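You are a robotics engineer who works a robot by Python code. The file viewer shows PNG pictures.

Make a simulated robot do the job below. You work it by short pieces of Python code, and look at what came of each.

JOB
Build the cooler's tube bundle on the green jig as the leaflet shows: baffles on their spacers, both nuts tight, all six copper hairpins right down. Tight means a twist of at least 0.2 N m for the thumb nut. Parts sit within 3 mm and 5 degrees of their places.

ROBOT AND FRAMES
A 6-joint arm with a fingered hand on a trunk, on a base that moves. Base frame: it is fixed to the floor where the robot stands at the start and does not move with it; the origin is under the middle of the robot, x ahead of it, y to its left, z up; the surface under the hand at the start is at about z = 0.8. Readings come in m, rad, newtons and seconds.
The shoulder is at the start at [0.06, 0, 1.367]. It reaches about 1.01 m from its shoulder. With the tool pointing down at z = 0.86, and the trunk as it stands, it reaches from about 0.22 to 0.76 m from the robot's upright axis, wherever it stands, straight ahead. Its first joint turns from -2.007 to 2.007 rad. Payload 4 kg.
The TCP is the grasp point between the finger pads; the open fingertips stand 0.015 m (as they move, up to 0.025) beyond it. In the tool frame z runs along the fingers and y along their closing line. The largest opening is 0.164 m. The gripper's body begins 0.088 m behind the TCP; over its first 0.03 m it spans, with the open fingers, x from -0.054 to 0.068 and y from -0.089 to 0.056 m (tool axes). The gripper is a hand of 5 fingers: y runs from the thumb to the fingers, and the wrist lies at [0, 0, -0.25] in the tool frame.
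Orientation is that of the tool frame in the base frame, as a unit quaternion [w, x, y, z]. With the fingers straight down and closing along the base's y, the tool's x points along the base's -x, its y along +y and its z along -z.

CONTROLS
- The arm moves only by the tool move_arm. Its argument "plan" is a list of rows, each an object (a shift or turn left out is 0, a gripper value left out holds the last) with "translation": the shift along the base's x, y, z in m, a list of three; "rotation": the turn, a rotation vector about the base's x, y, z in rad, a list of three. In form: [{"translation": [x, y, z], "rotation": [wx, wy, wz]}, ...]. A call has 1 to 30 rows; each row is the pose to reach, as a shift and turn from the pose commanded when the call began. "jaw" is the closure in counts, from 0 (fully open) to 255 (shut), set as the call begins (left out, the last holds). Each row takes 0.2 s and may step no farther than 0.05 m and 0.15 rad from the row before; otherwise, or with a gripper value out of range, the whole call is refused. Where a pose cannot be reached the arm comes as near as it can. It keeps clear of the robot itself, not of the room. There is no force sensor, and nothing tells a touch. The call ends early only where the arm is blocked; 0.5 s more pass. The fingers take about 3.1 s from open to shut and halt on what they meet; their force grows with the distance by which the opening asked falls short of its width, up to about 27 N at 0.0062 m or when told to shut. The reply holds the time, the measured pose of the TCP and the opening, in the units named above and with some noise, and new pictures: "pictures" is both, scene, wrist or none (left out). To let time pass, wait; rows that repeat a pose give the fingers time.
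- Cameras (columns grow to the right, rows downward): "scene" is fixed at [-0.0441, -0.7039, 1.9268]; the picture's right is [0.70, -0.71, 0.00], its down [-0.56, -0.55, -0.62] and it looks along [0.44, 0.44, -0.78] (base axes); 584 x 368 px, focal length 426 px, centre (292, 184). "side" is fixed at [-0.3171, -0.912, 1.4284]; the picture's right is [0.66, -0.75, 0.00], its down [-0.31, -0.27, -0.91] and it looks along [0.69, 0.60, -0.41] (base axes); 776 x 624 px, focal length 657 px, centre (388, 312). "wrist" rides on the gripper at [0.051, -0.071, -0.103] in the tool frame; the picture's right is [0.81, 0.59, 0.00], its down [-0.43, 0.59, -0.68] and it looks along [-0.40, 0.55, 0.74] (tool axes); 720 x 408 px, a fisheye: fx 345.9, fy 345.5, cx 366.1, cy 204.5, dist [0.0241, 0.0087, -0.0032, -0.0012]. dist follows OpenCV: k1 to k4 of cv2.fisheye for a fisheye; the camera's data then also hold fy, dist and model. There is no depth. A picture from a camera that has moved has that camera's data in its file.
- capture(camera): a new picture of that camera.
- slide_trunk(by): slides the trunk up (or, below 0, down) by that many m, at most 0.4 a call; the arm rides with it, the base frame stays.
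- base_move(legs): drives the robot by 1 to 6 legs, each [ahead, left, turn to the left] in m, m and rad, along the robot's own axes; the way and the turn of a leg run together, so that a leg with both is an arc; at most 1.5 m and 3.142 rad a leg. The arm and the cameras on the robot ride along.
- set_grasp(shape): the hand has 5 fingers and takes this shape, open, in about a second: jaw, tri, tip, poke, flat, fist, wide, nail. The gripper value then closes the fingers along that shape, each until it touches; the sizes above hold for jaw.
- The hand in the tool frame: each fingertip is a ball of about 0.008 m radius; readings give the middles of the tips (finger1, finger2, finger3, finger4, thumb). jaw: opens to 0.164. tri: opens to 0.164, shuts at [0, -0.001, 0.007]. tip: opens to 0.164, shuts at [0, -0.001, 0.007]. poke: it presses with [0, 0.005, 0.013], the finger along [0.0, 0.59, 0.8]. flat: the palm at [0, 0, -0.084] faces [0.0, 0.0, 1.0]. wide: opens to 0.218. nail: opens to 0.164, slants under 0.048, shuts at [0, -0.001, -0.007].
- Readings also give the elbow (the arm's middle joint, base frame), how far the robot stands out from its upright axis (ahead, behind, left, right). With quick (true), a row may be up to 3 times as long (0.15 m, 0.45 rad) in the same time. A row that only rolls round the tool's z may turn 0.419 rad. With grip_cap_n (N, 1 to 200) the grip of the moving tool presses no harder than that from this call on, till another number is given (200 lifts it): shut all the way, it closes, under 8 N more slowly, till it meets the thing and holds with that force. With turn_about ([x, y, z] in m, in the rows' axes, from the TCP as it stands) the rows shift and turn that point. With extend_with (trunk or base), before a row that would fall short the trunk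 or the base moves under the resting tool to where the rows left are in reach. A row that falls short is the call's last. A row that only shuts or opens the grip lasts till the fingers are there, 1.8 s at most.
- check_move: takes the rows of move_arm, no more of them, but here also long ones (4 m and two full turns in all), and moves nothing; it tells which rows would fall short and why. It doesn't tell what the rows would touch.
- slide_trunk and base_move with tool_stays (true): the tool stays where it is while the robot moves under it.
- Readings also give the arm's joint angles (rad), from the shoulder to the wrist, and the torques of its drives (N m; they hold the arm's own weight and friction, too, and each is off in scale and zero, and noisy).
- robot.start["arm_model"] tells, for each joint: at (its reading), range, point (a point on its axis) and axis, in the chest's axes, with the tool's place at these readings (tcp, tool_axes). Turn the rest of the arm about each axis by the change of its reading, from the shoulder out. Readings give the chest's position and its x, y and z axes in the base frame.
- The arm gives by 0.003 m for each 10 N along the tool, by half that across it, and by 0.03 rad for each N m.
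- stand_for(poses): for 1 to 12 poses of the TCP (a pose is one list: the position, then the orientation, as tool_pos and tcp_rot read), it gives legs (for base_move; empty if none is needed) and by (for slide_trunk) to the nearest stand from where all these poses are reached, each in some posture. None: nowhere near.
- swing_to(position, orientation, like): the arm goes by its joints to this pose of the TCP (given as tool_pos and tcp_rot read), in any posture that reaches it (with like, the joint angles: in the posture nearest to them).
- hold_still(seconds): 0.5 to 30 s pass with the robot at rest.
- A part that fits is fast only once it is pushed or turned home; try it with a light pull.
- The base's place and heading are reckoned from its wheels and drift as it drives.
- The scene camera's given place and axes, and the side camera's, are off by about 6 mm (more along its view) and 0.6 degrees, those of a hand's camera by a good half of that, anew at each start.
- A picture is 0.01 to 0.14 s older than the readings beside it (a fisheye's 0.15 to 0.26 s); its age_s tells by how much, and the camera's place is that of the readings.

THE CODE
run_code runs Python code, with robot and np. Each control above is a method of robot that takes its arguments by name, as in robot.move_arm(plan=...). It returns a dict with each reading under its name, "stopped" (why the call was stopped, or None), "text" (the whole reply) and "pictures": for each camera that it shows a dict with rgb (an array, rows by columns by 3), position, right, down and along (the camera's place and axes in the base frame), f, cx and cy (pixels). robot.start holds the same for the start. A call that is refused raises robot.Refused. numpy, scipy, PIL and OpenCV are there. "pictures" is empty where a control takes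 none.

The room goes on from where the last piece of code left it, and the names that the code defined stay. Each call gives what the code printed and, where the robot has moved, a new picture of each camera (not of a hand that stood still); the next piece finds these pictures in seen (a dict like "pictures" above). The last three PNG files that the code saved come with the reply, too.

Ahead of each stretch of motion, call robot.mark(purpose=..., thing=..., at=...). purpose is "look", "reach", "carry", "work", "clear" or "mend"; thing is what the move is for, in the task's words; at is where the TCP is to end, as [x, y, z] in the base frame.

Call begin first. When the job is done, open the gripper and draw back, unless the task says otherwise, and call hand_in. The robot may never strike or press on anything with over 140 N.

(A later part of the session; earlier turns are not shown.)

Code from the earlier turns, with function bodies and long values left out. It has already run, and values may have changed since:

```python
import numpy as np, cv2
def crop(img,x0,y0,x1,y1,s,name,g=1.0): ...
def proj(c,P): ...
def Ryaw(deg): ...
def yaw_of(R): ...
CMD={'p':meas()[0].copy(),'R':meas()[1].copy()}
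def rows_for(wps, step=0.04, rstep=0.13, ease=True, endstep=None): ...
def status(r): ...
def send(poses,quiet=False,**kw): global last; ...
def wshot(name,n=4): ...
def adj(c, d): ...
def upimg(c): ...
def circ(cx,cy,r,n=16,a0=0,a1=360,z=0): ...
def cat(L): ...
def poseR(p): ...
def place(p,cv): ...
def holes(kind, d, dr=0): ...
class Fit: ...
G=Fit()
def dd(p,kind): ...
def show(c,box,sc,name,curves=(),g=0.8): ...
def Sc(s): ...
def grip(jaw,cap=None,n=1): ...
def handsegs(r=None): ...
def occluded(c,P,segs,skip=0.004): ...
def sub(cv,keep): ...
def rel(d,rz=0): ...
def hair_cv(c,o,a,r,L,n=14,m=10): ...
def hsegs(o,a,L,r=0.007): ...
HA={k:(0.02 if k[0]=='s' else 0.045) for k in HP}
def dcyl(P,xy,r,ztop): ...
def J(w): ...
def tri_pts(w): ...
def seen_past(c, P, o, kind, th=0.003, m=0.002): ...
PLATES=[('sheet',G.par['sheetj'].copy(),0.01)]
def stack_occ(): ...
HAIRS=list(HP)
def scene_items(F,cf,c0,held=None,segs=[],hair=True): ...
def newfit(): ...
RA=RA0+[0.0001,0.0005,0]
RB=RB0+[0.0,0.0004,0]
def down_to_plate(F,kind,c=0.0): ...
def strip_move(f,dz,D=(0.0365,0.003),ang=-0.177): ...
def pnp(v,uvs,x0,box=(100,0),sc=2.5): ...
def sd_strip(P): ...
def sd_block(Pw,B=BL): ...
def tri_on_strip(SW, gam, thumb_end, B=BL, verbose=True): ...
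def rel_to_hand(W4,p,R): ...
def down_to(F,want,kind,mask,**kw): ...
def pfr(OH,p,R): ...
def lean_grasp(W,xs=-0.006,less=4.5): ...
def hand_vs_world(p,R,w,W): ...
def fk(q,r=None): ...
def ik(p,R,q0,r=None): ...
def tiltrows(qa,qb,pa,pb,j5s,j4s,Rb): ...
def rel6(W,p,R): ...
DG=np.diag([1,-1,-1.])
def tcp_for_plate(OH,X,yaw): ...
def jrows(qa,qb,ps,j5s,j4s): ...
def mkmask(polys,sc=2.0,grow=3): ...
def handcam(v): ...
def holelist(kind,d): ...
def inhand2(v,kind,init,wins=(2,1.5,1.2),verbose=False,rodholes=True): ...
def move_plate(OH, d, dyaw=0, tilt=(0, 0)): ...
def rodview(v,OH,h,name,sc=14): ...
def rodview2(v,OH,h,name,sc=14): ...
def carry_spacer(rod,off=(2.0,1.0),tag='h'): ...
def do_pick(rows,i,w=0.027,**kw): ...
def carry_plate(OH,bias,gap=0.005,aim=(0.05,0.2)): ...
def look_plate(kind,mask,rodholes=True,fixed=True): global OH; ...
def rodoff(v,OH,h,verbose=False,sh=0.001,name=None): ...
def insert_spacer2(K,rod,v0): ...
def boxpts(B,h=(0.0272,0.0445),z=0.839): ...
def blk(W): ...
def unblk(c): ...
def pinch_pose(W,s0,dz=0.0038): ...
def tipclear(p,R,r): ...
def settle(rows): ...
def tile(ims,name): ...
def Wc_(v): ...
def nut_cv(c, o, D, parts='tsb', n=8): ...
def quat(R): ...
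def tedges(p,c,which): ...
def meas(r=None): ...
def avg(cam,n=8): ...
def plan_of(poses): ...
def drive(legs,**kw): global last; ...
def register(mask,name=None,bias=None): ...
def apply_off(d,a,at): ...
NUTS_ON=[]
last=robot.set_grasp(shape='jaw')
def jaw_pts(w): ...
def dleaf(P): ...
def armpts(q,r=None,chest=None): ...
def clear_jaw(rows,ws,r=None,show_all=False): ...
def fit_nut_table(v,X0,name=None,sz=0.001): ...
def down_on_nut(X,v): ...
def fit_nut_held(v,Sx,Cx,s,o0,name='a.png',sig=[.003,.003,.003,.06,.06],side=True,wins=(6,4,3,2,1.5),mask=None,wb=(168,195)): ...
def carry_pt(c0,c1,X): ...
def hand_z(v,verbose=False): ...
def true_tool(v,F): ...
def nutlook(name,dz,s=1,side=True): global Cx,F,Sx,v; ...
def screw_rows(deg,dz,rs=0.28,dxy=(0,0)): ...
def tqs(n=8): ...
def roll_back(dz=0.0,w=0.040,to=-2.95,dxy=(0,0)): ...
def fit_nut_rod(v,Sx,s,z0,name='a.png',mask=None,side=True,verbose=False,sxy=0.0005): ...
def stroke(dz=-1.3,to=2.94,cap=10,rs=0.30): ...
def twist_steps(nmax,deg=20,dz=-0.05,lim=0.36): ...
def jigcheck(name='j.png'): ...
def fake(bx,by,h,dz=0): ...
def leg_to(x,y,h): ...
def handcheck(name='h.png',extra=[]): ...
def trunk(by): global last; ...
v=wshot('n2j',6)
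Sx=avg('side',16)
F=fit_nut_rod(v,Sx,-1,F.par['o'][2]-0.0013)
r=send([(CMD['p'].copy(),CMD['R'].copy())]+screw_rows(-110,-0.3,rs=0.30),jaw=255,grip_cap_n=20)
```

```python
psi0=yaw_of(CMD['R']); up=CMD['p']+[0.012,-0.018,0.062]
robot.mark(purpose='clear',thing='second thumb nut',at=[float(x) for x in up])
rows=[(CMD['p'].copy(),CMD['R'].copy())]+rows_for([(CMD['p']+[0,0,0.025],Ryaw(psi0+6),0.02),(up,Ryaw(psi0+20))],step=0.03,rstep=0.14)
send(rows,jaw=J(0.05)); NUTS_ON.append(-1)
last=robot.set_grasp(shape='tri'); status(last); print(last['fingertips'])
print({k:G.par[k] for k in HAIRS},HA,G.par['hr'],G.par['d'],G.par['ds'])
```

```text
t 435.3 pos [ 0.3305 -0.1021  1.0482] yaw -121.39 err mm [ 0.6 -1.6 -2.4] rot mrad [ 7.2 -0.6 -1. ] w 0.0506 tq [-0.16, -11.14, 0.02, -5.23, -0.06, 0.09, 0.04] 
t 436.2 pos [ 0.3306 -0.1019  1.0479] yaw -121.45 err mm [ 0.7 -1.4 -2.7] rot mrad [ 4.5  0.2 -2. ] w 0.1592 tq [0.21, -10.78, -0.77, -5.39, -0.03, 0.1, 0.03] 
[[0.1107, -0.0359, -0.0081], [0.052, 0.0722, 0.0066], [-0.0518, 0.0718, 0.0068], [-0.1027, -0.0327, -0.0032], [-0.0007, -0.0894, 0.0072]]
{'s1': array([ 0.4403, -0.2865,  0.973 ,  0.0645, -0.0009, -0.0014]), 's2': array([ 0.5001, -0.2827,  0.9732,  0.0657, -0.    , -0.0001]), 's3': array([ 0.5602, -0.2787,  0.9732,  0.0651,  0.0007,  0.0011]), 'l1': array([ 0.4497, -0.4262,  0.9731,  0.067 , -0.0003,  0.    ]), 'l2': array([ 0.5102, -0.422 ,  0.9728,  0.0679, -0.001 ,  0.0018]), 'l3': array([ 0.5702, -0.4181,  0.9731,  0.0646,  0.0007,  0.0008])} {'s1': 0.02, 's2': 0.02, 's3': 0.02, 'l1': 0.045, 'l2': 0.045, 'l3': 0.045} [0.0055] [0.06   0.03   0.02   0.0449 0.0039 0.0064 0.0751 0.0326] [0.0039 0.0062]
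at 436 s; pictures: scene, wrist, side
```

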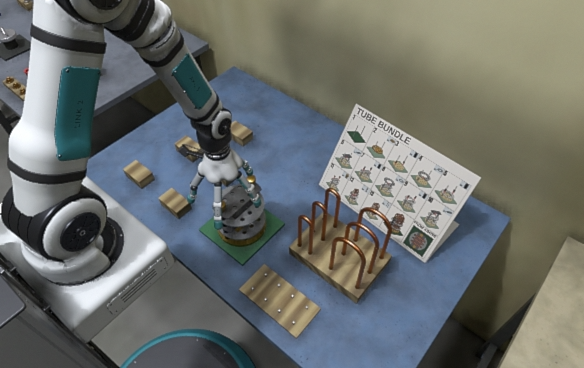

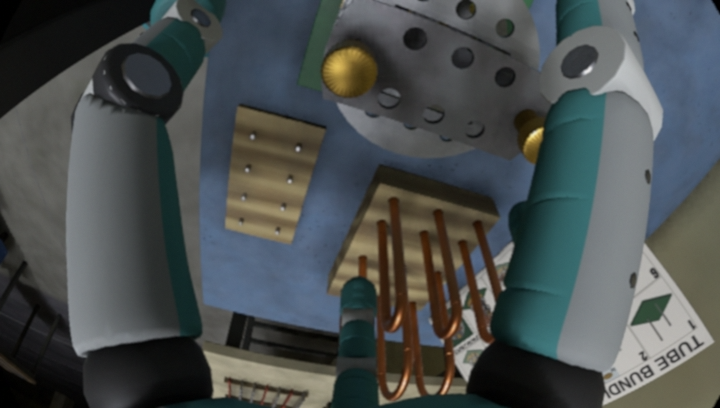

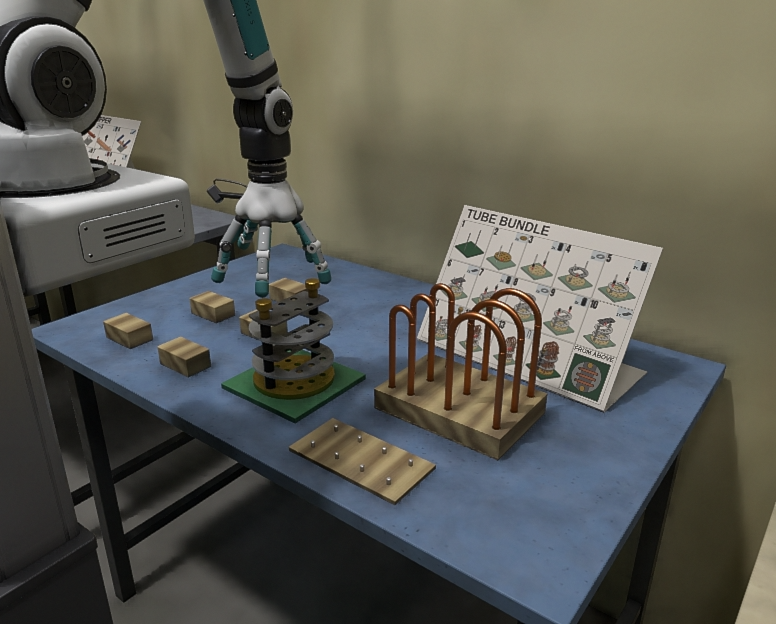

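```python
YJ=np.degrees(0.067); PSI=-90+YJ
INS={}   # hairpins in the bundle
def hair_pts(names=None):
    S=[s for h in (HAIRS if names is None else names) for s in hsegs(G.par[h],HA[h],0.134,0.0055)]
    return np.array([a+(b-a)*s for a,b,_ in S for s in np.linspace(0,1,max(2,int(np.linalg.norm(b-a)/0.004)))]) if S else np.zeros((0,3))
def clear_tri(rows,w,skip=()):
    best={}; H=hair_pts([h for h in HAIRS if h not in skip])
    for k,(p,R) in enumerate(rows):
        Q=tri_pts(w if np.isscalar(w) else w[min(k,len(w)-1)]); P=Q[:,:3]@R.T+p; rr=Q[:,3]
        ds={'leaf':(dleaf(P)-rr).min(),'stack':(dcyl(P,G.par['jig'][:2],0.075,0.9566)-rr).min(),'nuts':min((dcyl(P,X[:2],0.0134,0.987)-rr).min() for X in (RA,RB))}
        if len(H): ds['hair']=(np.linalg.norm(P[:,None]-H[None],axis=2)-rr[:,None]-0.0055).min()
        for n,d in ds.items():
            if n not in best or d<best[n][0]: best[n]=(d,k)
    print({n:(float(round(d*1e3,1)),k) for n,(d,k) in best.items()}); return best
def apex(k): return G.par[k][:3]+poseR(G.par[k])@np.array([0,0,HA[k]])
A1=apex('s1'); print(A1, DG)
rows=settle(rows_for([(np.r_[A1[:2]+[-0.006,0.01],1.052],Ryaw(PSI)),(np.r_[A1[:2],1.030],Ryaw(PSI),0.014)],step=0.024,rstep=0.1)); print(len(rows))
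ws=np.maximum(0.164-0.0106*np.arange(len(rows)),0.036)
clear_tri(rows,ws); clear_tri([(np.r_[A1[:2],0.998],Ryaw(PSI))],0.036,skip=('s1',))
robot.mark(purpose='reach',thing='small copper hairpin',at=[float(A1[0]),float(A1[1]),0.998])
send(rows,jaw=J(0.036)); print(last['fingertips'],last['joint angles'])
v=wshot('s1a',6); c=Wc_(v)
show(c,(0,0,720,408),2,'w.png',[hair_cv(c,G.par[k],HA[k],0.0054,0.13)[0] for k in HAIRS],0.7);
```

```text
[ 0.4403 -0.2864  0.993 ] [[ 1.  0.  0.]
 [ 0. -1.  0.]
 [ 0.  0. -1.]]
14
{'leaf': (276.5, 11), 'stack': (72.7, 13), 'nuts': (49.3, 0), 'hair': (24.5, 13)}
{'leaf': (265.2, 0), 'stack': (46.6, 0), 'nuts': (88.2, 0), 'hair': (16.7, 0)}
t 439.5 pos [ 0.442  -0.2891  1.0285] yaw -86.14 err mm [ 1.7 -2.7 -1.5] rot mrad [7.  1.6 0.3] w 0.0361 tq [0.2, -14.77, -0.36, -7.68, -0.08, 0.12, 0.01] 
[[0.1107, -0.0359, -0.0081], [0.0142, 0.0201, 0.005], [-0.0144, 0.0201, 0.0064], [-0.1129, -0.0358, -0.0112], [0.0007, -0.0256, 0.0062]] [0.344, 0.681, 0.0, 1.967, 0.017, 0.497, -0.349]
at 439 s; pictures: scene, wrist, side, w.png
```

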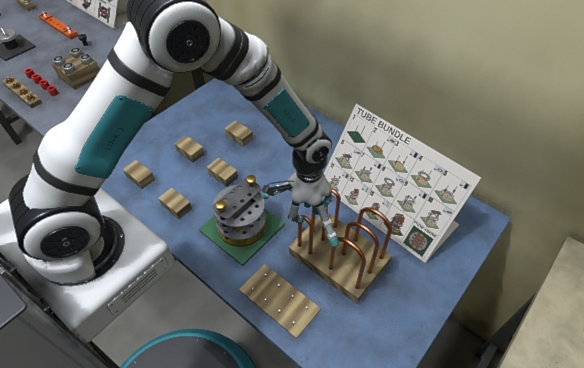

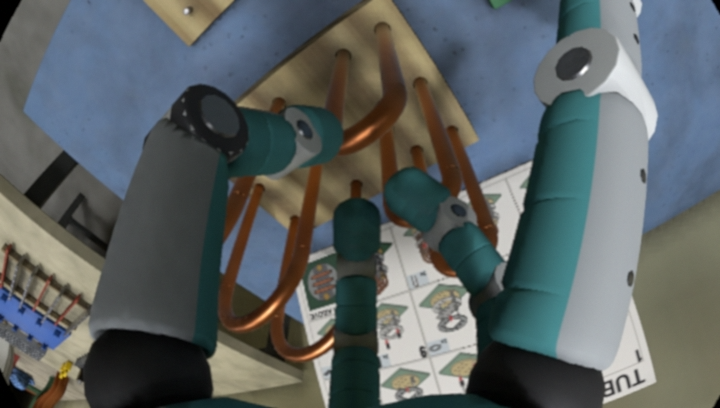

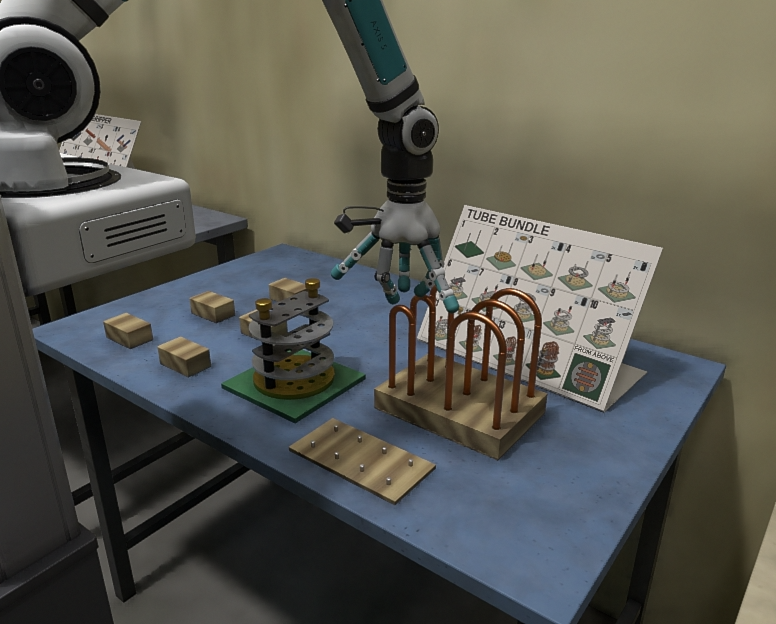

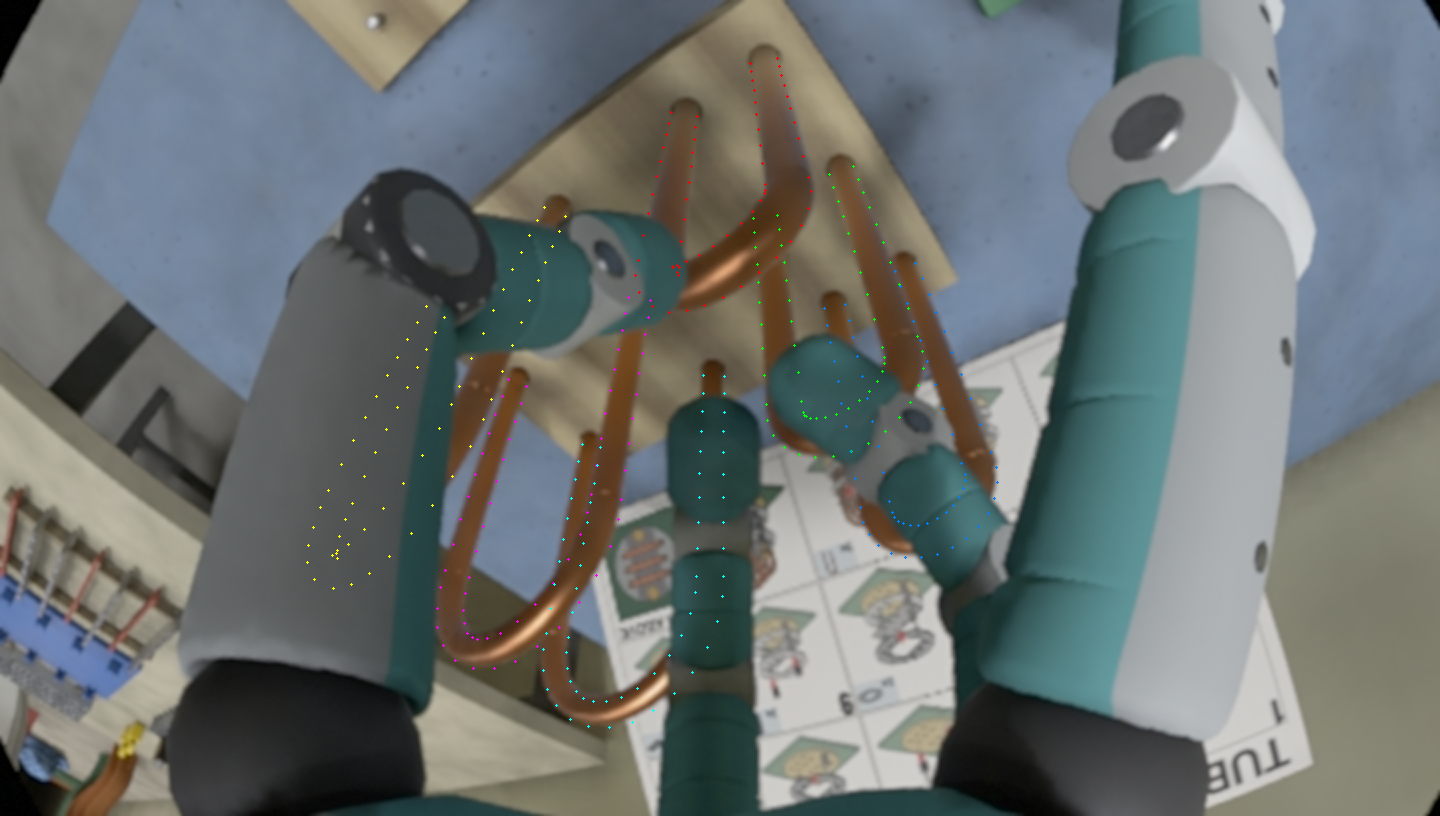

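```python
MASK_H36=mkmask([[(165,816),(168,720),(180,640),(250,370),(290,280),(345,205),(385,170),(430,172),(470,205),(510,220),(580,215),(620,210),(665,228),(688,270),(675,318),(610,335),(550,358),(460,358),(447,500),(432,700),(420,816)],
 [(660,816),(667,430),(690,398),(735,398),(760,430),(760,816)],
 [(768,385),(790,345),(830,334),(900,380),(945,420),(965,460),(1008,520),(1050,380),(1090,215),(1066,170),(1085,100),(1118,75),(1120,0),(1285,0),(1285,130),(1318,230),(1298,290),(1290,450),(1265,620),(1225,740),(1210,816),(935,816),(945,720),(965,690),(940,600),(880,520),(845,465),(790,430)]])
def fit_rack(v,k,mask,name='w.png'):
    v['mask']=mask; c0=Wc_(v); F=Fit(); F.add('n',np.zeros(6),[.004]*3+[.002]*3); cf=lambda p:adj(c0,p['n'])
    F.add('hr',[0.0053],0.0003)
    for h in HAIRS:
        F.add(h,G.par[h],[.0004,.0004,.0004,.004,.003,.003])
        occ=sum([hsegs(G.par[j],HA[j],0.134,0.0075) for j in HAIRS if j!=h],[])
        P=hair_cv(c0,G.par[h],HA[h],0.0054,0.126)[0]; keep=~occluded(c0,P,occ,skip=0.004)&~occluded(c0,P,hsegs(G.par[h],HA[h],0.134,0.0045),skip=0.012)
        uv=proj(c0,P); keep&=(uv[:,0]>2)&(uv[:,0]<718)&(uv[:,1]>2)&(uv[:,1]<406)
        if keep.sum()>3: F.item(h,cf,lambda p,c,h=h,keep=keep:sub(hair_cv(c,p[h],HA[h],p['hr'][0],0.126),keep),1.0 if h==k else 0.5)
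    import io,contextlib
    with contextlib.redirect_stdout(io.StringIO()) as buf: F.solve((6,4,3,2,1.5),thr=4)
    L=buf.getvalue().splitlines(); print('\n'.join(L[:3]))
    if name: F.draw(cf,(180,0,540,300),3,name)
    tp,tR=true_tool(v,F); o=F.par[k]; A=o[:3]+poseR(o)@np.array([0,0,HA[k]])
    print('apex',A,'apex-tool',np.round((A-tp)*1e3,2),'true-cmd',np.round((tp-CMD['p'])*1e3,2),'hair yaw',np.degrees(o[3]),'tilt',o[4:]*1e3,'tool yaw',yaw_of(tR),'axis',tR[:,2]*1e3)
    return F,A,tp,tR
F,A,tp,tR=fit_rack(v,'s1',MASK_H36)
```

```text
s1:44/66,0.22 s2:32/61,0.41 s3:22/57,0.26 l1:5/66,0.12 l2:54/67,0.33 l3:27/55,0.33
n [-4.82  2.41 -3.38 -0.53 -0.06 -1.71] +- [2.48 1.83 2.   0.49 0.59 0.5 ]
hr [5.65] +- [0.05]
apex [ 0.4405 -0.2864  0.9932] apex-tool [ -0.13   3.04 -35.21] true-cmd [ 0.34 -3.03 -1.55] hair yaw 3.6619927065710405 tilt [-0.1794 -0.0956] tool yaw -86.07464949115136 axis [   0.8861    7.9182 -999.9683]
at 439 s; pictures: w.png
```

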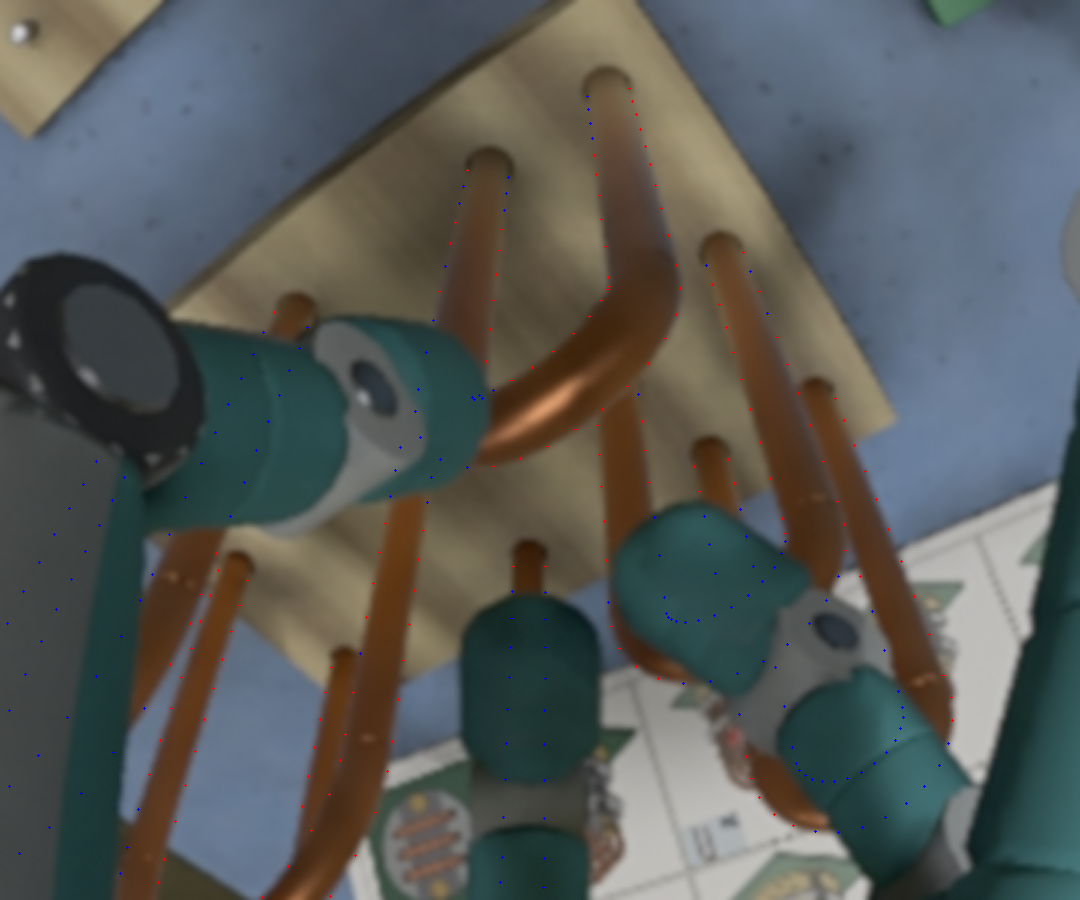

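```python
GOFF=np.array([0.0004,-0.0014,0.0057])
def down_on_hair(A,tp):
    T=CMD['p']+(A-CMD['R']@GOFF-tp); R=CMD['R']
    send(settle(rows_for([(T+[0,0,0.014],R),(T,R,0.009)],step=0.014)))
down_on_hair(A,tp)
v=wshot('s1b',6); F,A,tp,tR=fit_rack(v,'s1',MASK_H36); print('apex in tool',tR.T@(A-tp)*1e3)
```

```text
t 440.8 pos [ 0.4418 -0.285   0.9994] yaw -86.14 err mm [ 0.2 -1.3 -1.1] rot mrad [5.6 3.  0.3] w 0.0355 tq [0.01, -15.63, -0.08, -6.79, -0.02, -0.02, -0.07] 
s1:47/66,0.27 s2:29/57,0.38 s3:22/57,0.16 l1:4/66,0.08 l2:47/62,0.32 l3:25/54,0.23
n [-2.44  2.23 -3.24 -1.07 -0.04 -0.09] +- [2.38 1.79 1.99 0.46 0.51 0.47]
hr [5.67] +- [0.04]
apex [ 0.4405 -0.2864  0.9932] apex-tool [-1.43  0.29 -5.83] true-cmd [ 0.31 -3.02 -1.42] hair yaw 3.6862046948435645 tilt [ 0.5119 -1.1119] tool yaw -86.02978143755114 axis [  -2.5115   11.1041 -999.9352]
apex in tool [ 0.3221 -1.3984  5.8388]
at 441 s; pictures: scene, wrist, side, w.png
```

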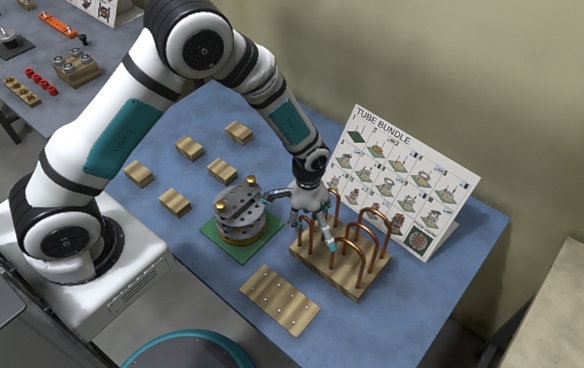

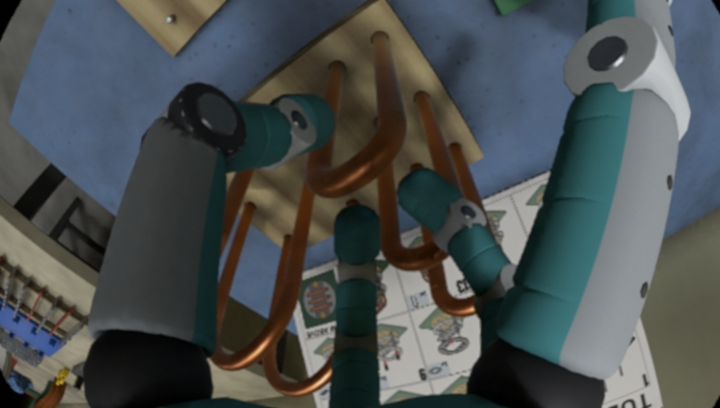

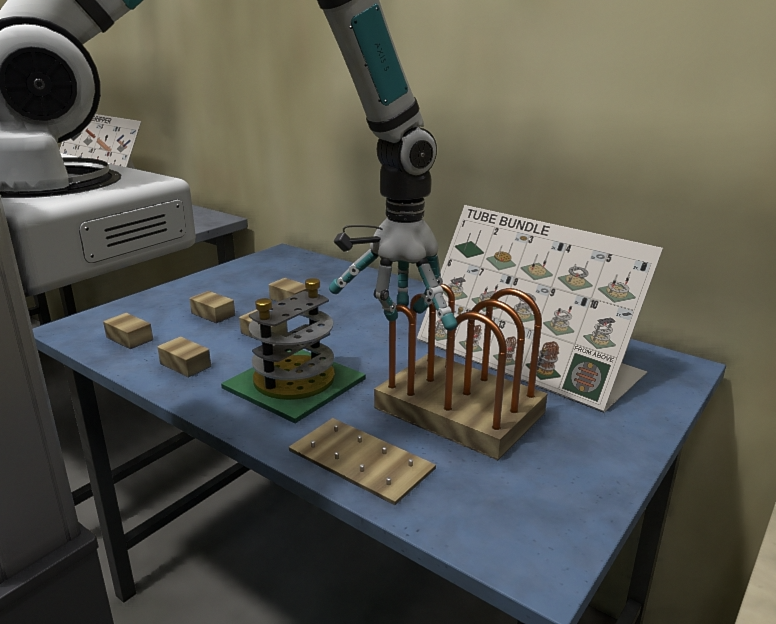

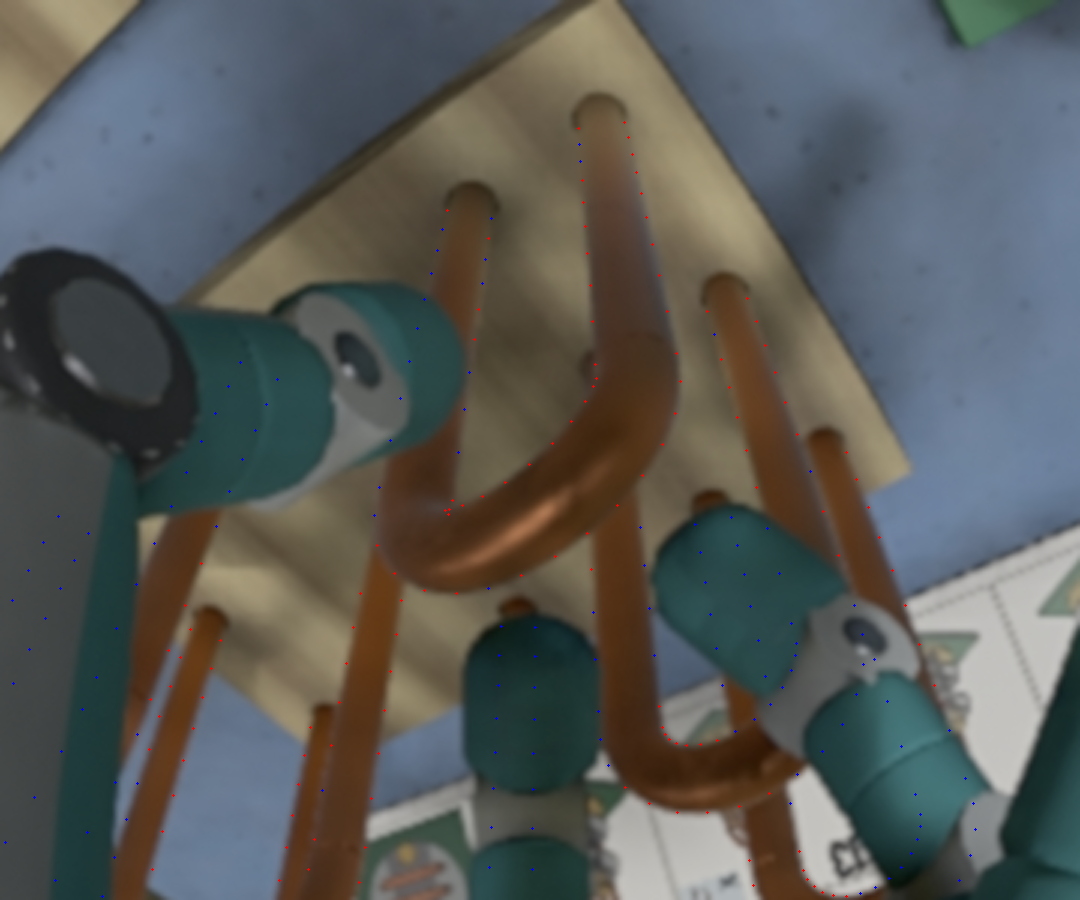

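```python
grip(255,cap=16)
v=wshot('s1c',6); crop(v['rgbf'],0,0,720,408,2,'w.png',0.7)
```

```text
t 443.3 pos [ 0.4422 -0.2848  0.9977] yaw -86.14 err mm [ 0.6 -1.1 -2.8] rot mrad [5.6 3.  0.3] w 0.0102 tq [-0.25, -15.42, -0.13, -7.57, -0.1, -0.01, -0.02] 
tips [[0.0935, -0.0307, 0.0038], [0.0052, 0.0109, 0.0066], [-0.007, 0.011, 0.0046], [-0.0944, -0.0309, 0.003], [-0.0002, -0.0097, 0.0064]] radii [0.0984 0.0121 0.013  0.0993 0.0097]
at 443 s; pictures: scene, wrist, side, w.png
```

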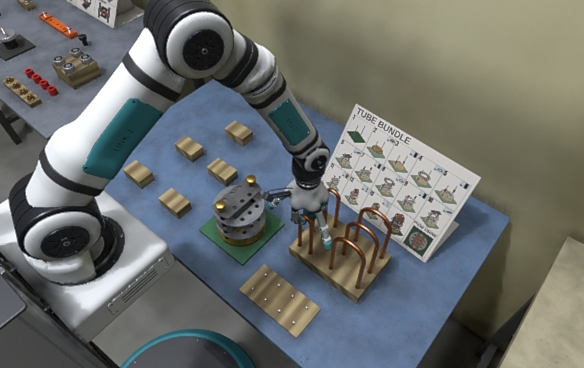

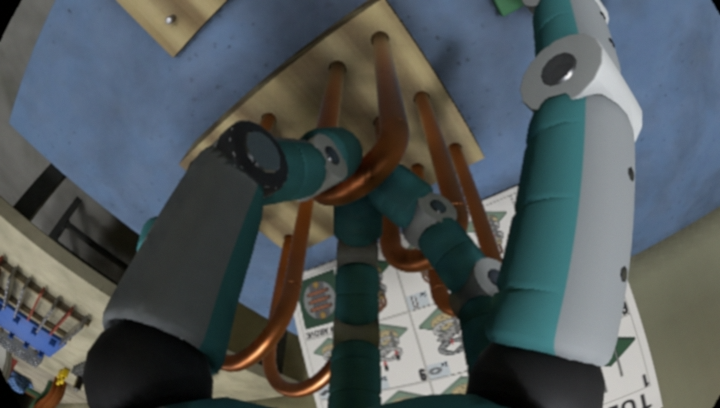

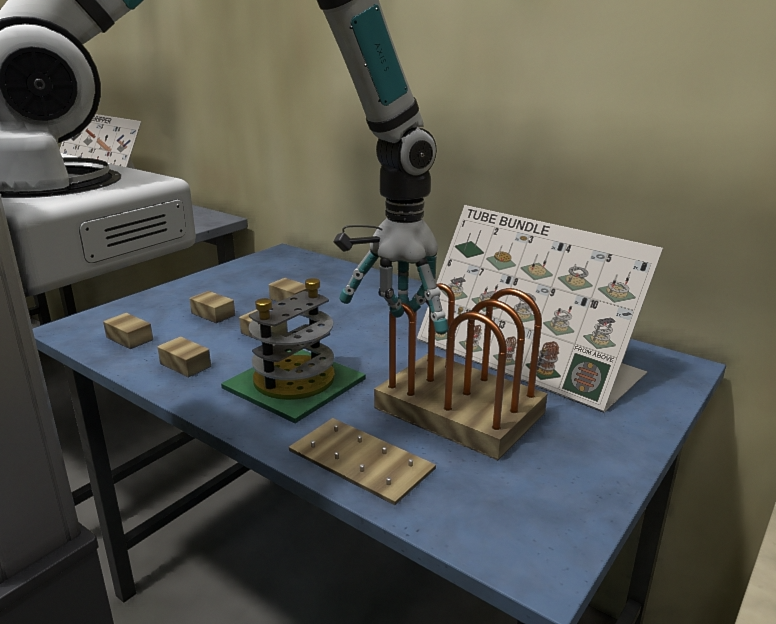

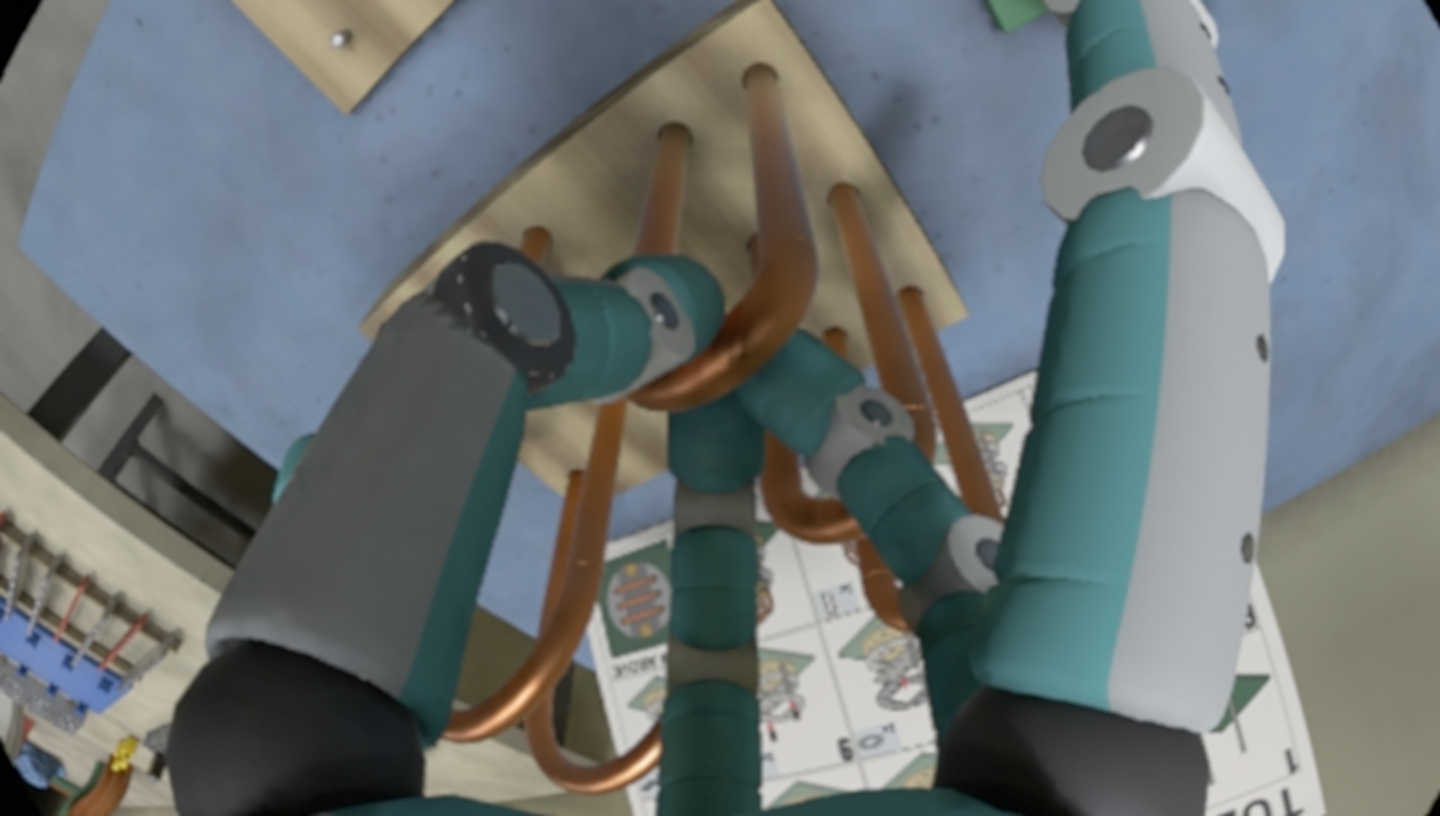

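```python
def rowc(i): return G.par['jig'][:3]+poseR(G.par['jig'])@np.array([i*0.030,0,0])
robot.mark(purpose='carry',thing='small copper hairpin',at=[float(rowc(1)[0]),float(rowc(1)[1]),1.003])
send(rows_for([rel([0,0,45])+(0.013,),rel([0,0,100])+(0.028,)])); print(last['fingertips'])
v=wshot('s1d',6); Sx=avg('side',12); c=Sc(Sx)
o=G.par['s1']+np.array([0.002,0,0.1,0,0,0]); u=proj(c,o[:3]).astype(int)
tile([show(c,(u[0]-60,u[1]-30,u[0]+60,u[1]+120),6,None,[hair_cv(c,o,0.02,0.0055,0.165)[0]],0.7),show(Wc_(v),(240,0,480,240),3.75,None,[hair_cv(Wc_(v),o,0.02,0.0055,0.165)[0]],0.7)],'a.png')
```

```text
t 445.2 pos [ 0.4411 -0.2846  1.0993] yaw -86.14 err mm [-0.5 -0.9 -1.2] rot mrad [7.  1.6 0.3] w 0.0093 tq [0.23, -13.86, -0.49, -10.22, 0.03, 0.23, -0.04] 
[[0.0899, -0.0294, 0.0043], [0.0073, 0.0099, 0.0048], [-0.0058, 0.0096, 0.0049], [-0.0908, -0.0302, 0.005], [0.0002, -0.0111, 0.0061]]
at 445 s; pictures: scene, wrist, side, a.png
```

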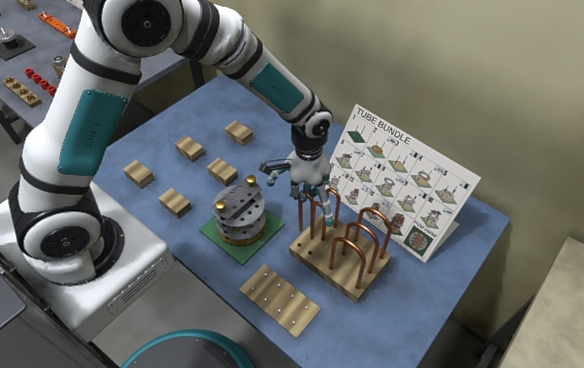

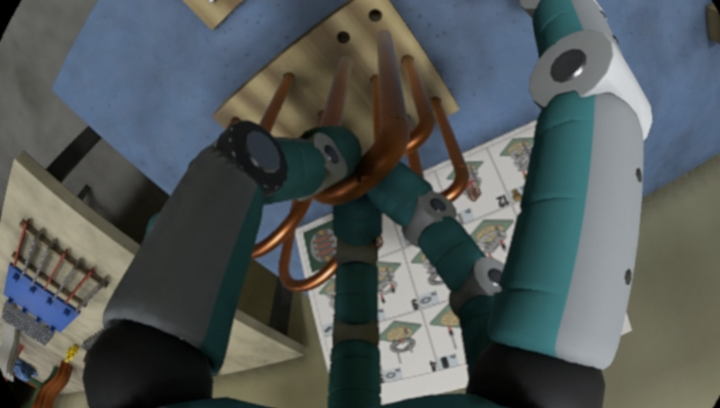

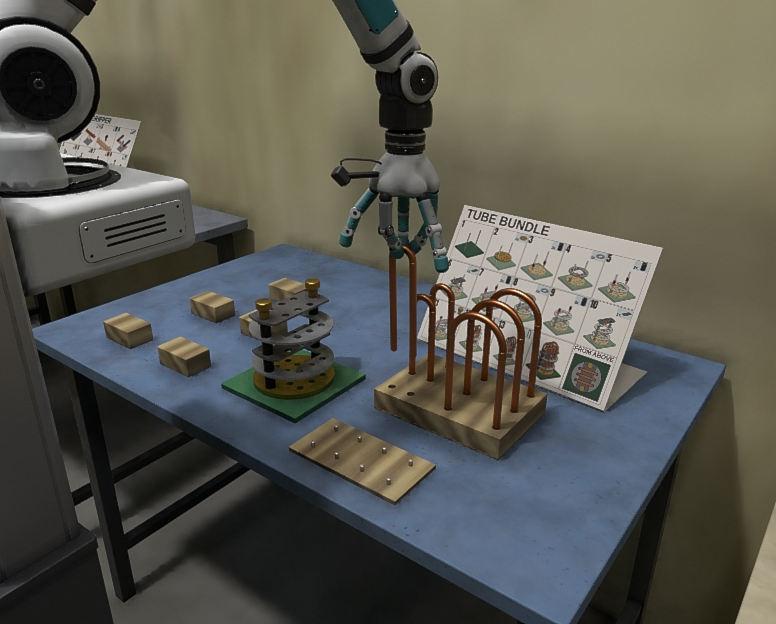

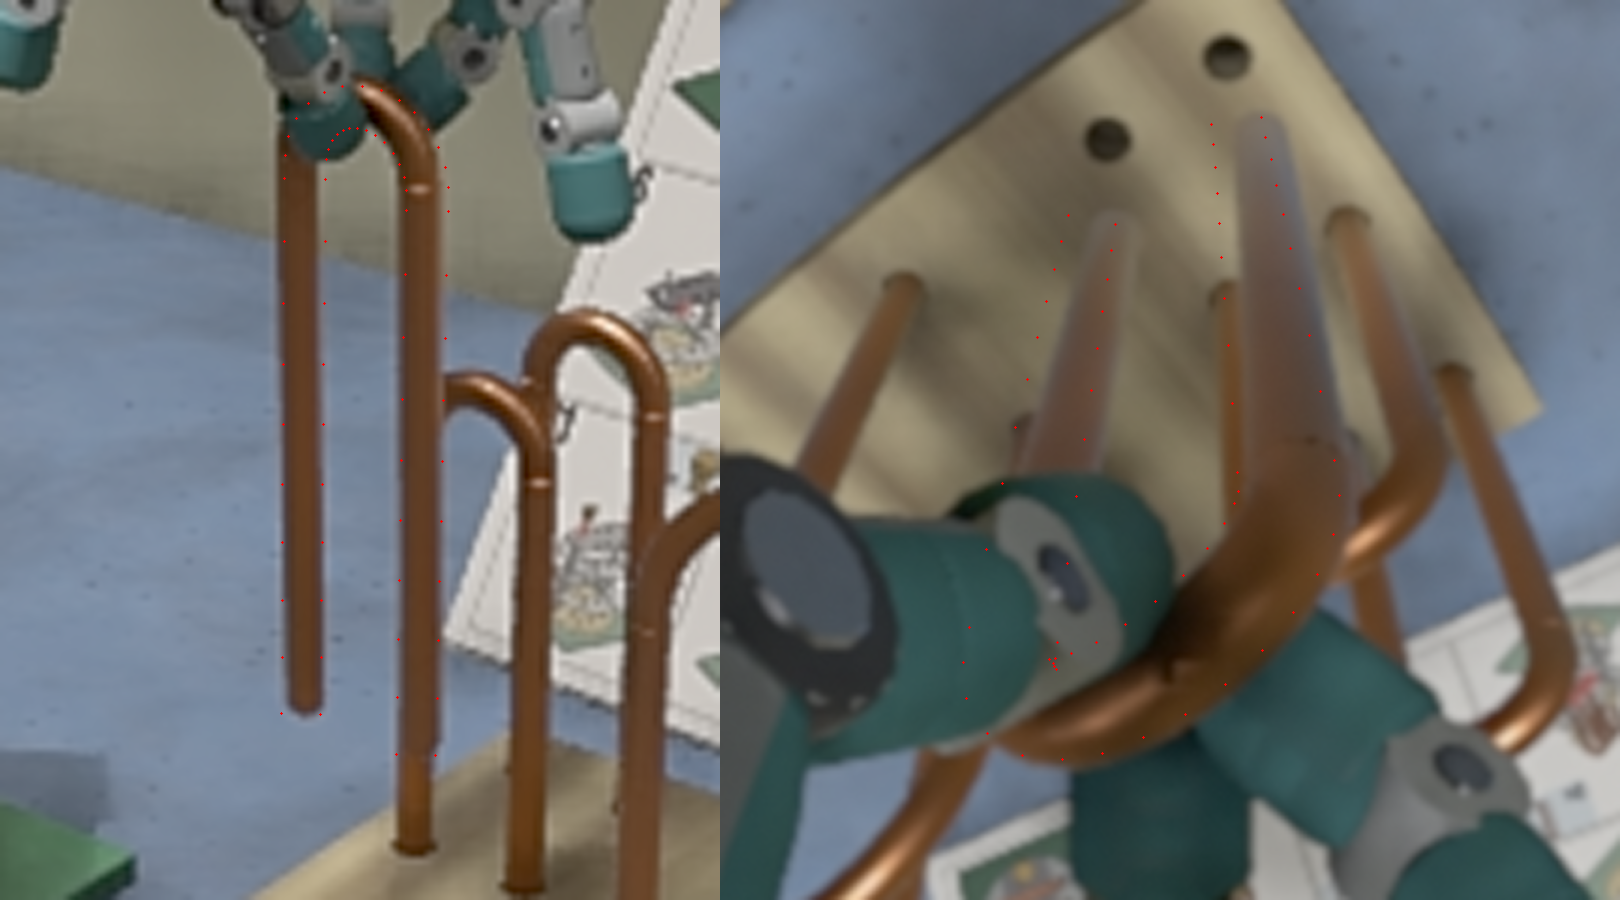

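```python
import io,contextlib
MASK_HH=mkmask([[(165,816),(168,720),(205,630),(330,410),(375,330),(430,285),(455,250),(495,240),(540,262),(565,282),(605,275),(630,256),(685,254),(715,280),(724,315),(700,352),(640,392),(600,402),(528,410),(490,540),(447,730),(420,816)],
 [(270,500),(285,440),(320,430),(300,500)],
 [(660,816),(667,420),(700,410),(740,390),(800,330),(865,380),(905,415),(925,465),(965,515),(1003,520),(1035,380),(1065,225),(1040,180),(1055,125),(1075,105),(1065,20),(1040,0),(1215,0),(1240,140),(1287,230),(1272,290),(1268,500),(1245,640),(1220,730),(1210,816),(935,816),(935,720),(915,640),(890,580),(835,495),(800,460),(765,430),(760,816)]])
HL={'s':0.165,'l':0.165}; HR=0.0055
def tipcv(c,o,a,L,r,n=5):
    R=poseR(o); out=[]
    for s in (1,-1):
        B=np.array([0,s*a,-L]); cl=R.T@(c['position']-o[:3])-B; az=np.degrees(np.arctan2(-cl[1],-cl[0]))
        p,q=circ(0,s*a,r,n,az+140,az+220,-L); out.append((p@R.T+o[:3],q@R.T+o[:3]))
    return cat(out)
def tips_of(o,a,L): R=poseR(o); return np.array([o[:3]+R@np.array([0,s*a,-L]) for s in (1,-1)])
def others(k): return [h for h in HAIRS if h!=k]
def osegs(k,r=0.0075): return sum([hsegs(G.par[j],HA[j],0.134,r) for j in others(k)],[])+sum([hsegs(INS[j],HA[j],0.16,r) for j in INS if j!=k],[])
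def nutsegs(): return [(np.r_[X[:2],0.96],np.r_[X[:2],0.975],0.0105) for X in (RA,RB)]+[(np.r_[X[:2],0.979],np.r_[X[:2],0.983],0.0155) for X in (RA,RB)]
def behind(c,P,segs,far=0.5):
    # does the ray through P go on to hit one of the segs?
    D=P-c['position']; D/=np.linalg.norm(D,axis=1)[:,None]; hit=np.zeros(len(P),bool)
    for a,b,r in segs:
        for t in np.linspace(0,1,max(3,int(np.linalg.norm(b-a)/0.004))):
            X=a+(b-a)*t; s=np.maximum(((X-P)*D).sum(1),0); hit|=np.linalg.norm(P+D*s[:,None]-X,axis=1)<r
    return hit
def fit_held(v,Sx,k,o0,where='jig',freeL=False,name='a.png',wins=(8,6,4,3,2,1.5),verbose=False,Cx=None):
    a=HA[k]; v['mask']=MASK_HH; upimg(Sx); c0=Wc_(v); cs=Sc(Sx); F=newfit(); cf=lambda p:adj(c0,p['n']); L0=HL[k[0]]
    own=hsegs(o0,a,L0,0.0085)
    if where=='jig':
        hs=list(HAIRS); HAIRS_=HAIRS[:] 
        scene_items(F,cf,c0,None,own+osegs(k)+nutsegs(),hair=False)
    for h in others(k):
        occ=own+sum([hsegs(G.par[j],HA[j],0.134,0.0075) for j in others(k) if j!=h],[])
        P=hair_cv(c0,G.par[h],HA[h],0.0056,0.126)[0]; keep=~occluded(c0,P,occ,skip=0.004)&~occluded(c0,P,hsegs(G.par[h],HA[h],0.134,0.0045),skip=0.012)
        uv=proj(c0,P); keep&=(uv[:,0]>2)&(uv[:,0]<718)&(uv[:,1]>2)&(uv[:,1]<406)
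        if keep.sum()>3: F.item(h,cf,lambda p,c,h=h,keep=keep:sub(hair_cv(c,G.par[h],HA[h],0.0056,0.126),keep),0.3)
    with contextlib.redirect_stdout(io.StringIO()) as buf: F.solve((6,4,3,2,1.5),thr=4,free=['n','dr'])
    o0=o0.copy()
    F.add('o',o0,[.003,.003,.003,.03,.03,.03]); F.add('L',[L0],0.005 if freeL else 0.0002); F.add('hr',[0.0056,0.0055],[0.0001,0.0002]); F.add('ds',np.zeros(6),[.0003]*3+[1e-5]*3); cfs=lambda p:adj(cs,p['ds'])
    def vis(c,P,segs):
        keep=~occluded(c,P,segs,skip=0.004)&~occluded(c,P,hsegs(o0,a,L0,0.0045),skip=0.012)&~behind(c,P,osegs(k,0.008))
        for kd,o,th in PLATES: keep&=seen_past(c,P,o,kd,th)
        return keep&(P[:,2]>0.822)
    hv=lambda p,c,i:hair_cv(c,p['o'],a,p['hr'][i],p['L'][0]-0.005,14,16)
    kw=vis(c0,hv(F.par,c0,0)[0],osegs(k)+nutsegs()); ks=vis(cs,hv(F.par,cs,1)[0],osegs(k)+nutsegs()+stack_occ()+handsegs())
    F.item('hw',cf,lambda p,c:sub(hv(p,c,0),kw)); F.item('hs',cfs,lambda p,c:sub(hv(p,c,1),ks))
    tv=lambda p,c:tipcv(c,p['o'],a,p['L'][0],0.0047)
    kt=vis(cs,tv(F.par,cs)[0],osegs(k)+nutsegs()+stack_occ())
    free=['n','dr','o','L','hr','ds']
    with contextlib.redirect_stdout(io.StringIO()) as buf:
        F.solve(wins,thr=3,free=free)
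        if kt.sum()>2: F.item('ts',cfs,lambda p,c:sub(tv(p,c),kt)); F.solve((3,2,1.5),thr=3,free=free)
    Ls=buf.getvalue().splitlines(); print('\n'.join(Ls[-7:]) if verbose else Ls[-7][-150:]+'\n'+[x for x in Ls if x.startswith('o ')][-1])
    p=F.par; o=p['o']; tp,tR=true_tool(v,F); A=o[:3]+poseR(o)@np.array([0,0,a]); T=tips_of(o,a,p['L'][0])
    print('apex in tool',np.round(tR.T@(A-tp)*1e3,2),'tips in tool',np.round((T-tp)@tR*1e3,1).tolist(),'true-cmd',np.round((tp-CMD['p'])*1e3,2),'axis',np.round(tR[:,2]*1e3,1))
    if name:
        u=proj(cs,o[:3]).astype(int); hw=45 if a<0.03 else 60; cw=cf(p); c2=cfs(p); ex=[] if where!='jig' else [place(PLATES[-1][1],holes('strip',dd(G.par,'strip')))[0],place(PLATES[-2][1],holes('ring',dd(G.par,'ring')))[0]]
        tile([show(c2,(u[0]-hw,u[1]-32,u[0]+hw,u[1]+118),6,None,[hv(p,c2,1)[0][ks],tv(p,c2)[0]],0.7),show(cw,(250,0,490,225),4,None,[hv(p,cw,0)[0][kw],tv(p,cw)[0]]+ex,0.7)],name)
    F.tool=(tp,tR); return F
o0=G.par['s1']+np.array([0.001,0.001,0.102,0,0,-0.025])
F=fit_held(v,Sx,'s1',o0,'rack',freeL=True,verbose=True)
```

```text
s2:32/34,0.66 s3:34/54,0.15 l1:16/65,0.88 l2:12/46,0.78 l3:25/43,0.75 hw:48/63,0.31 hs:53/53,0.09 ts:5/5,0.07
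n [-0.35 -0.03 -0.93  0.06 -0.26 -0.49] +- [2.09 2.14 2.4  0.72 0.57 0.65]
dr [0.1] +- [0.3]
o [ 441.26 -284.32 1076.33   67.85    2.85  -38.46] +- [0.45 0.37 0.65 6.19 2.15 2.44]
L [169.3] +- [0.77]
hr [5.64 5.53] +- [0.06 0.09]
ds [ 0.01  0.04  0.01  0.   -0.   -0.  ] +- [0.29 0.27 0.3  0.01 0.01 0.01]
apex in tool [ 0.83 -1.33  1.96] tips in tool [[18.8, 6.3, 191.3], [-21.2, 6.4, 190.9]] true-cmd [ 0.28 -1.43 -2.23] axis [  -2.6   10.7 -999.9]
at 445 s; pictures: a.png
```

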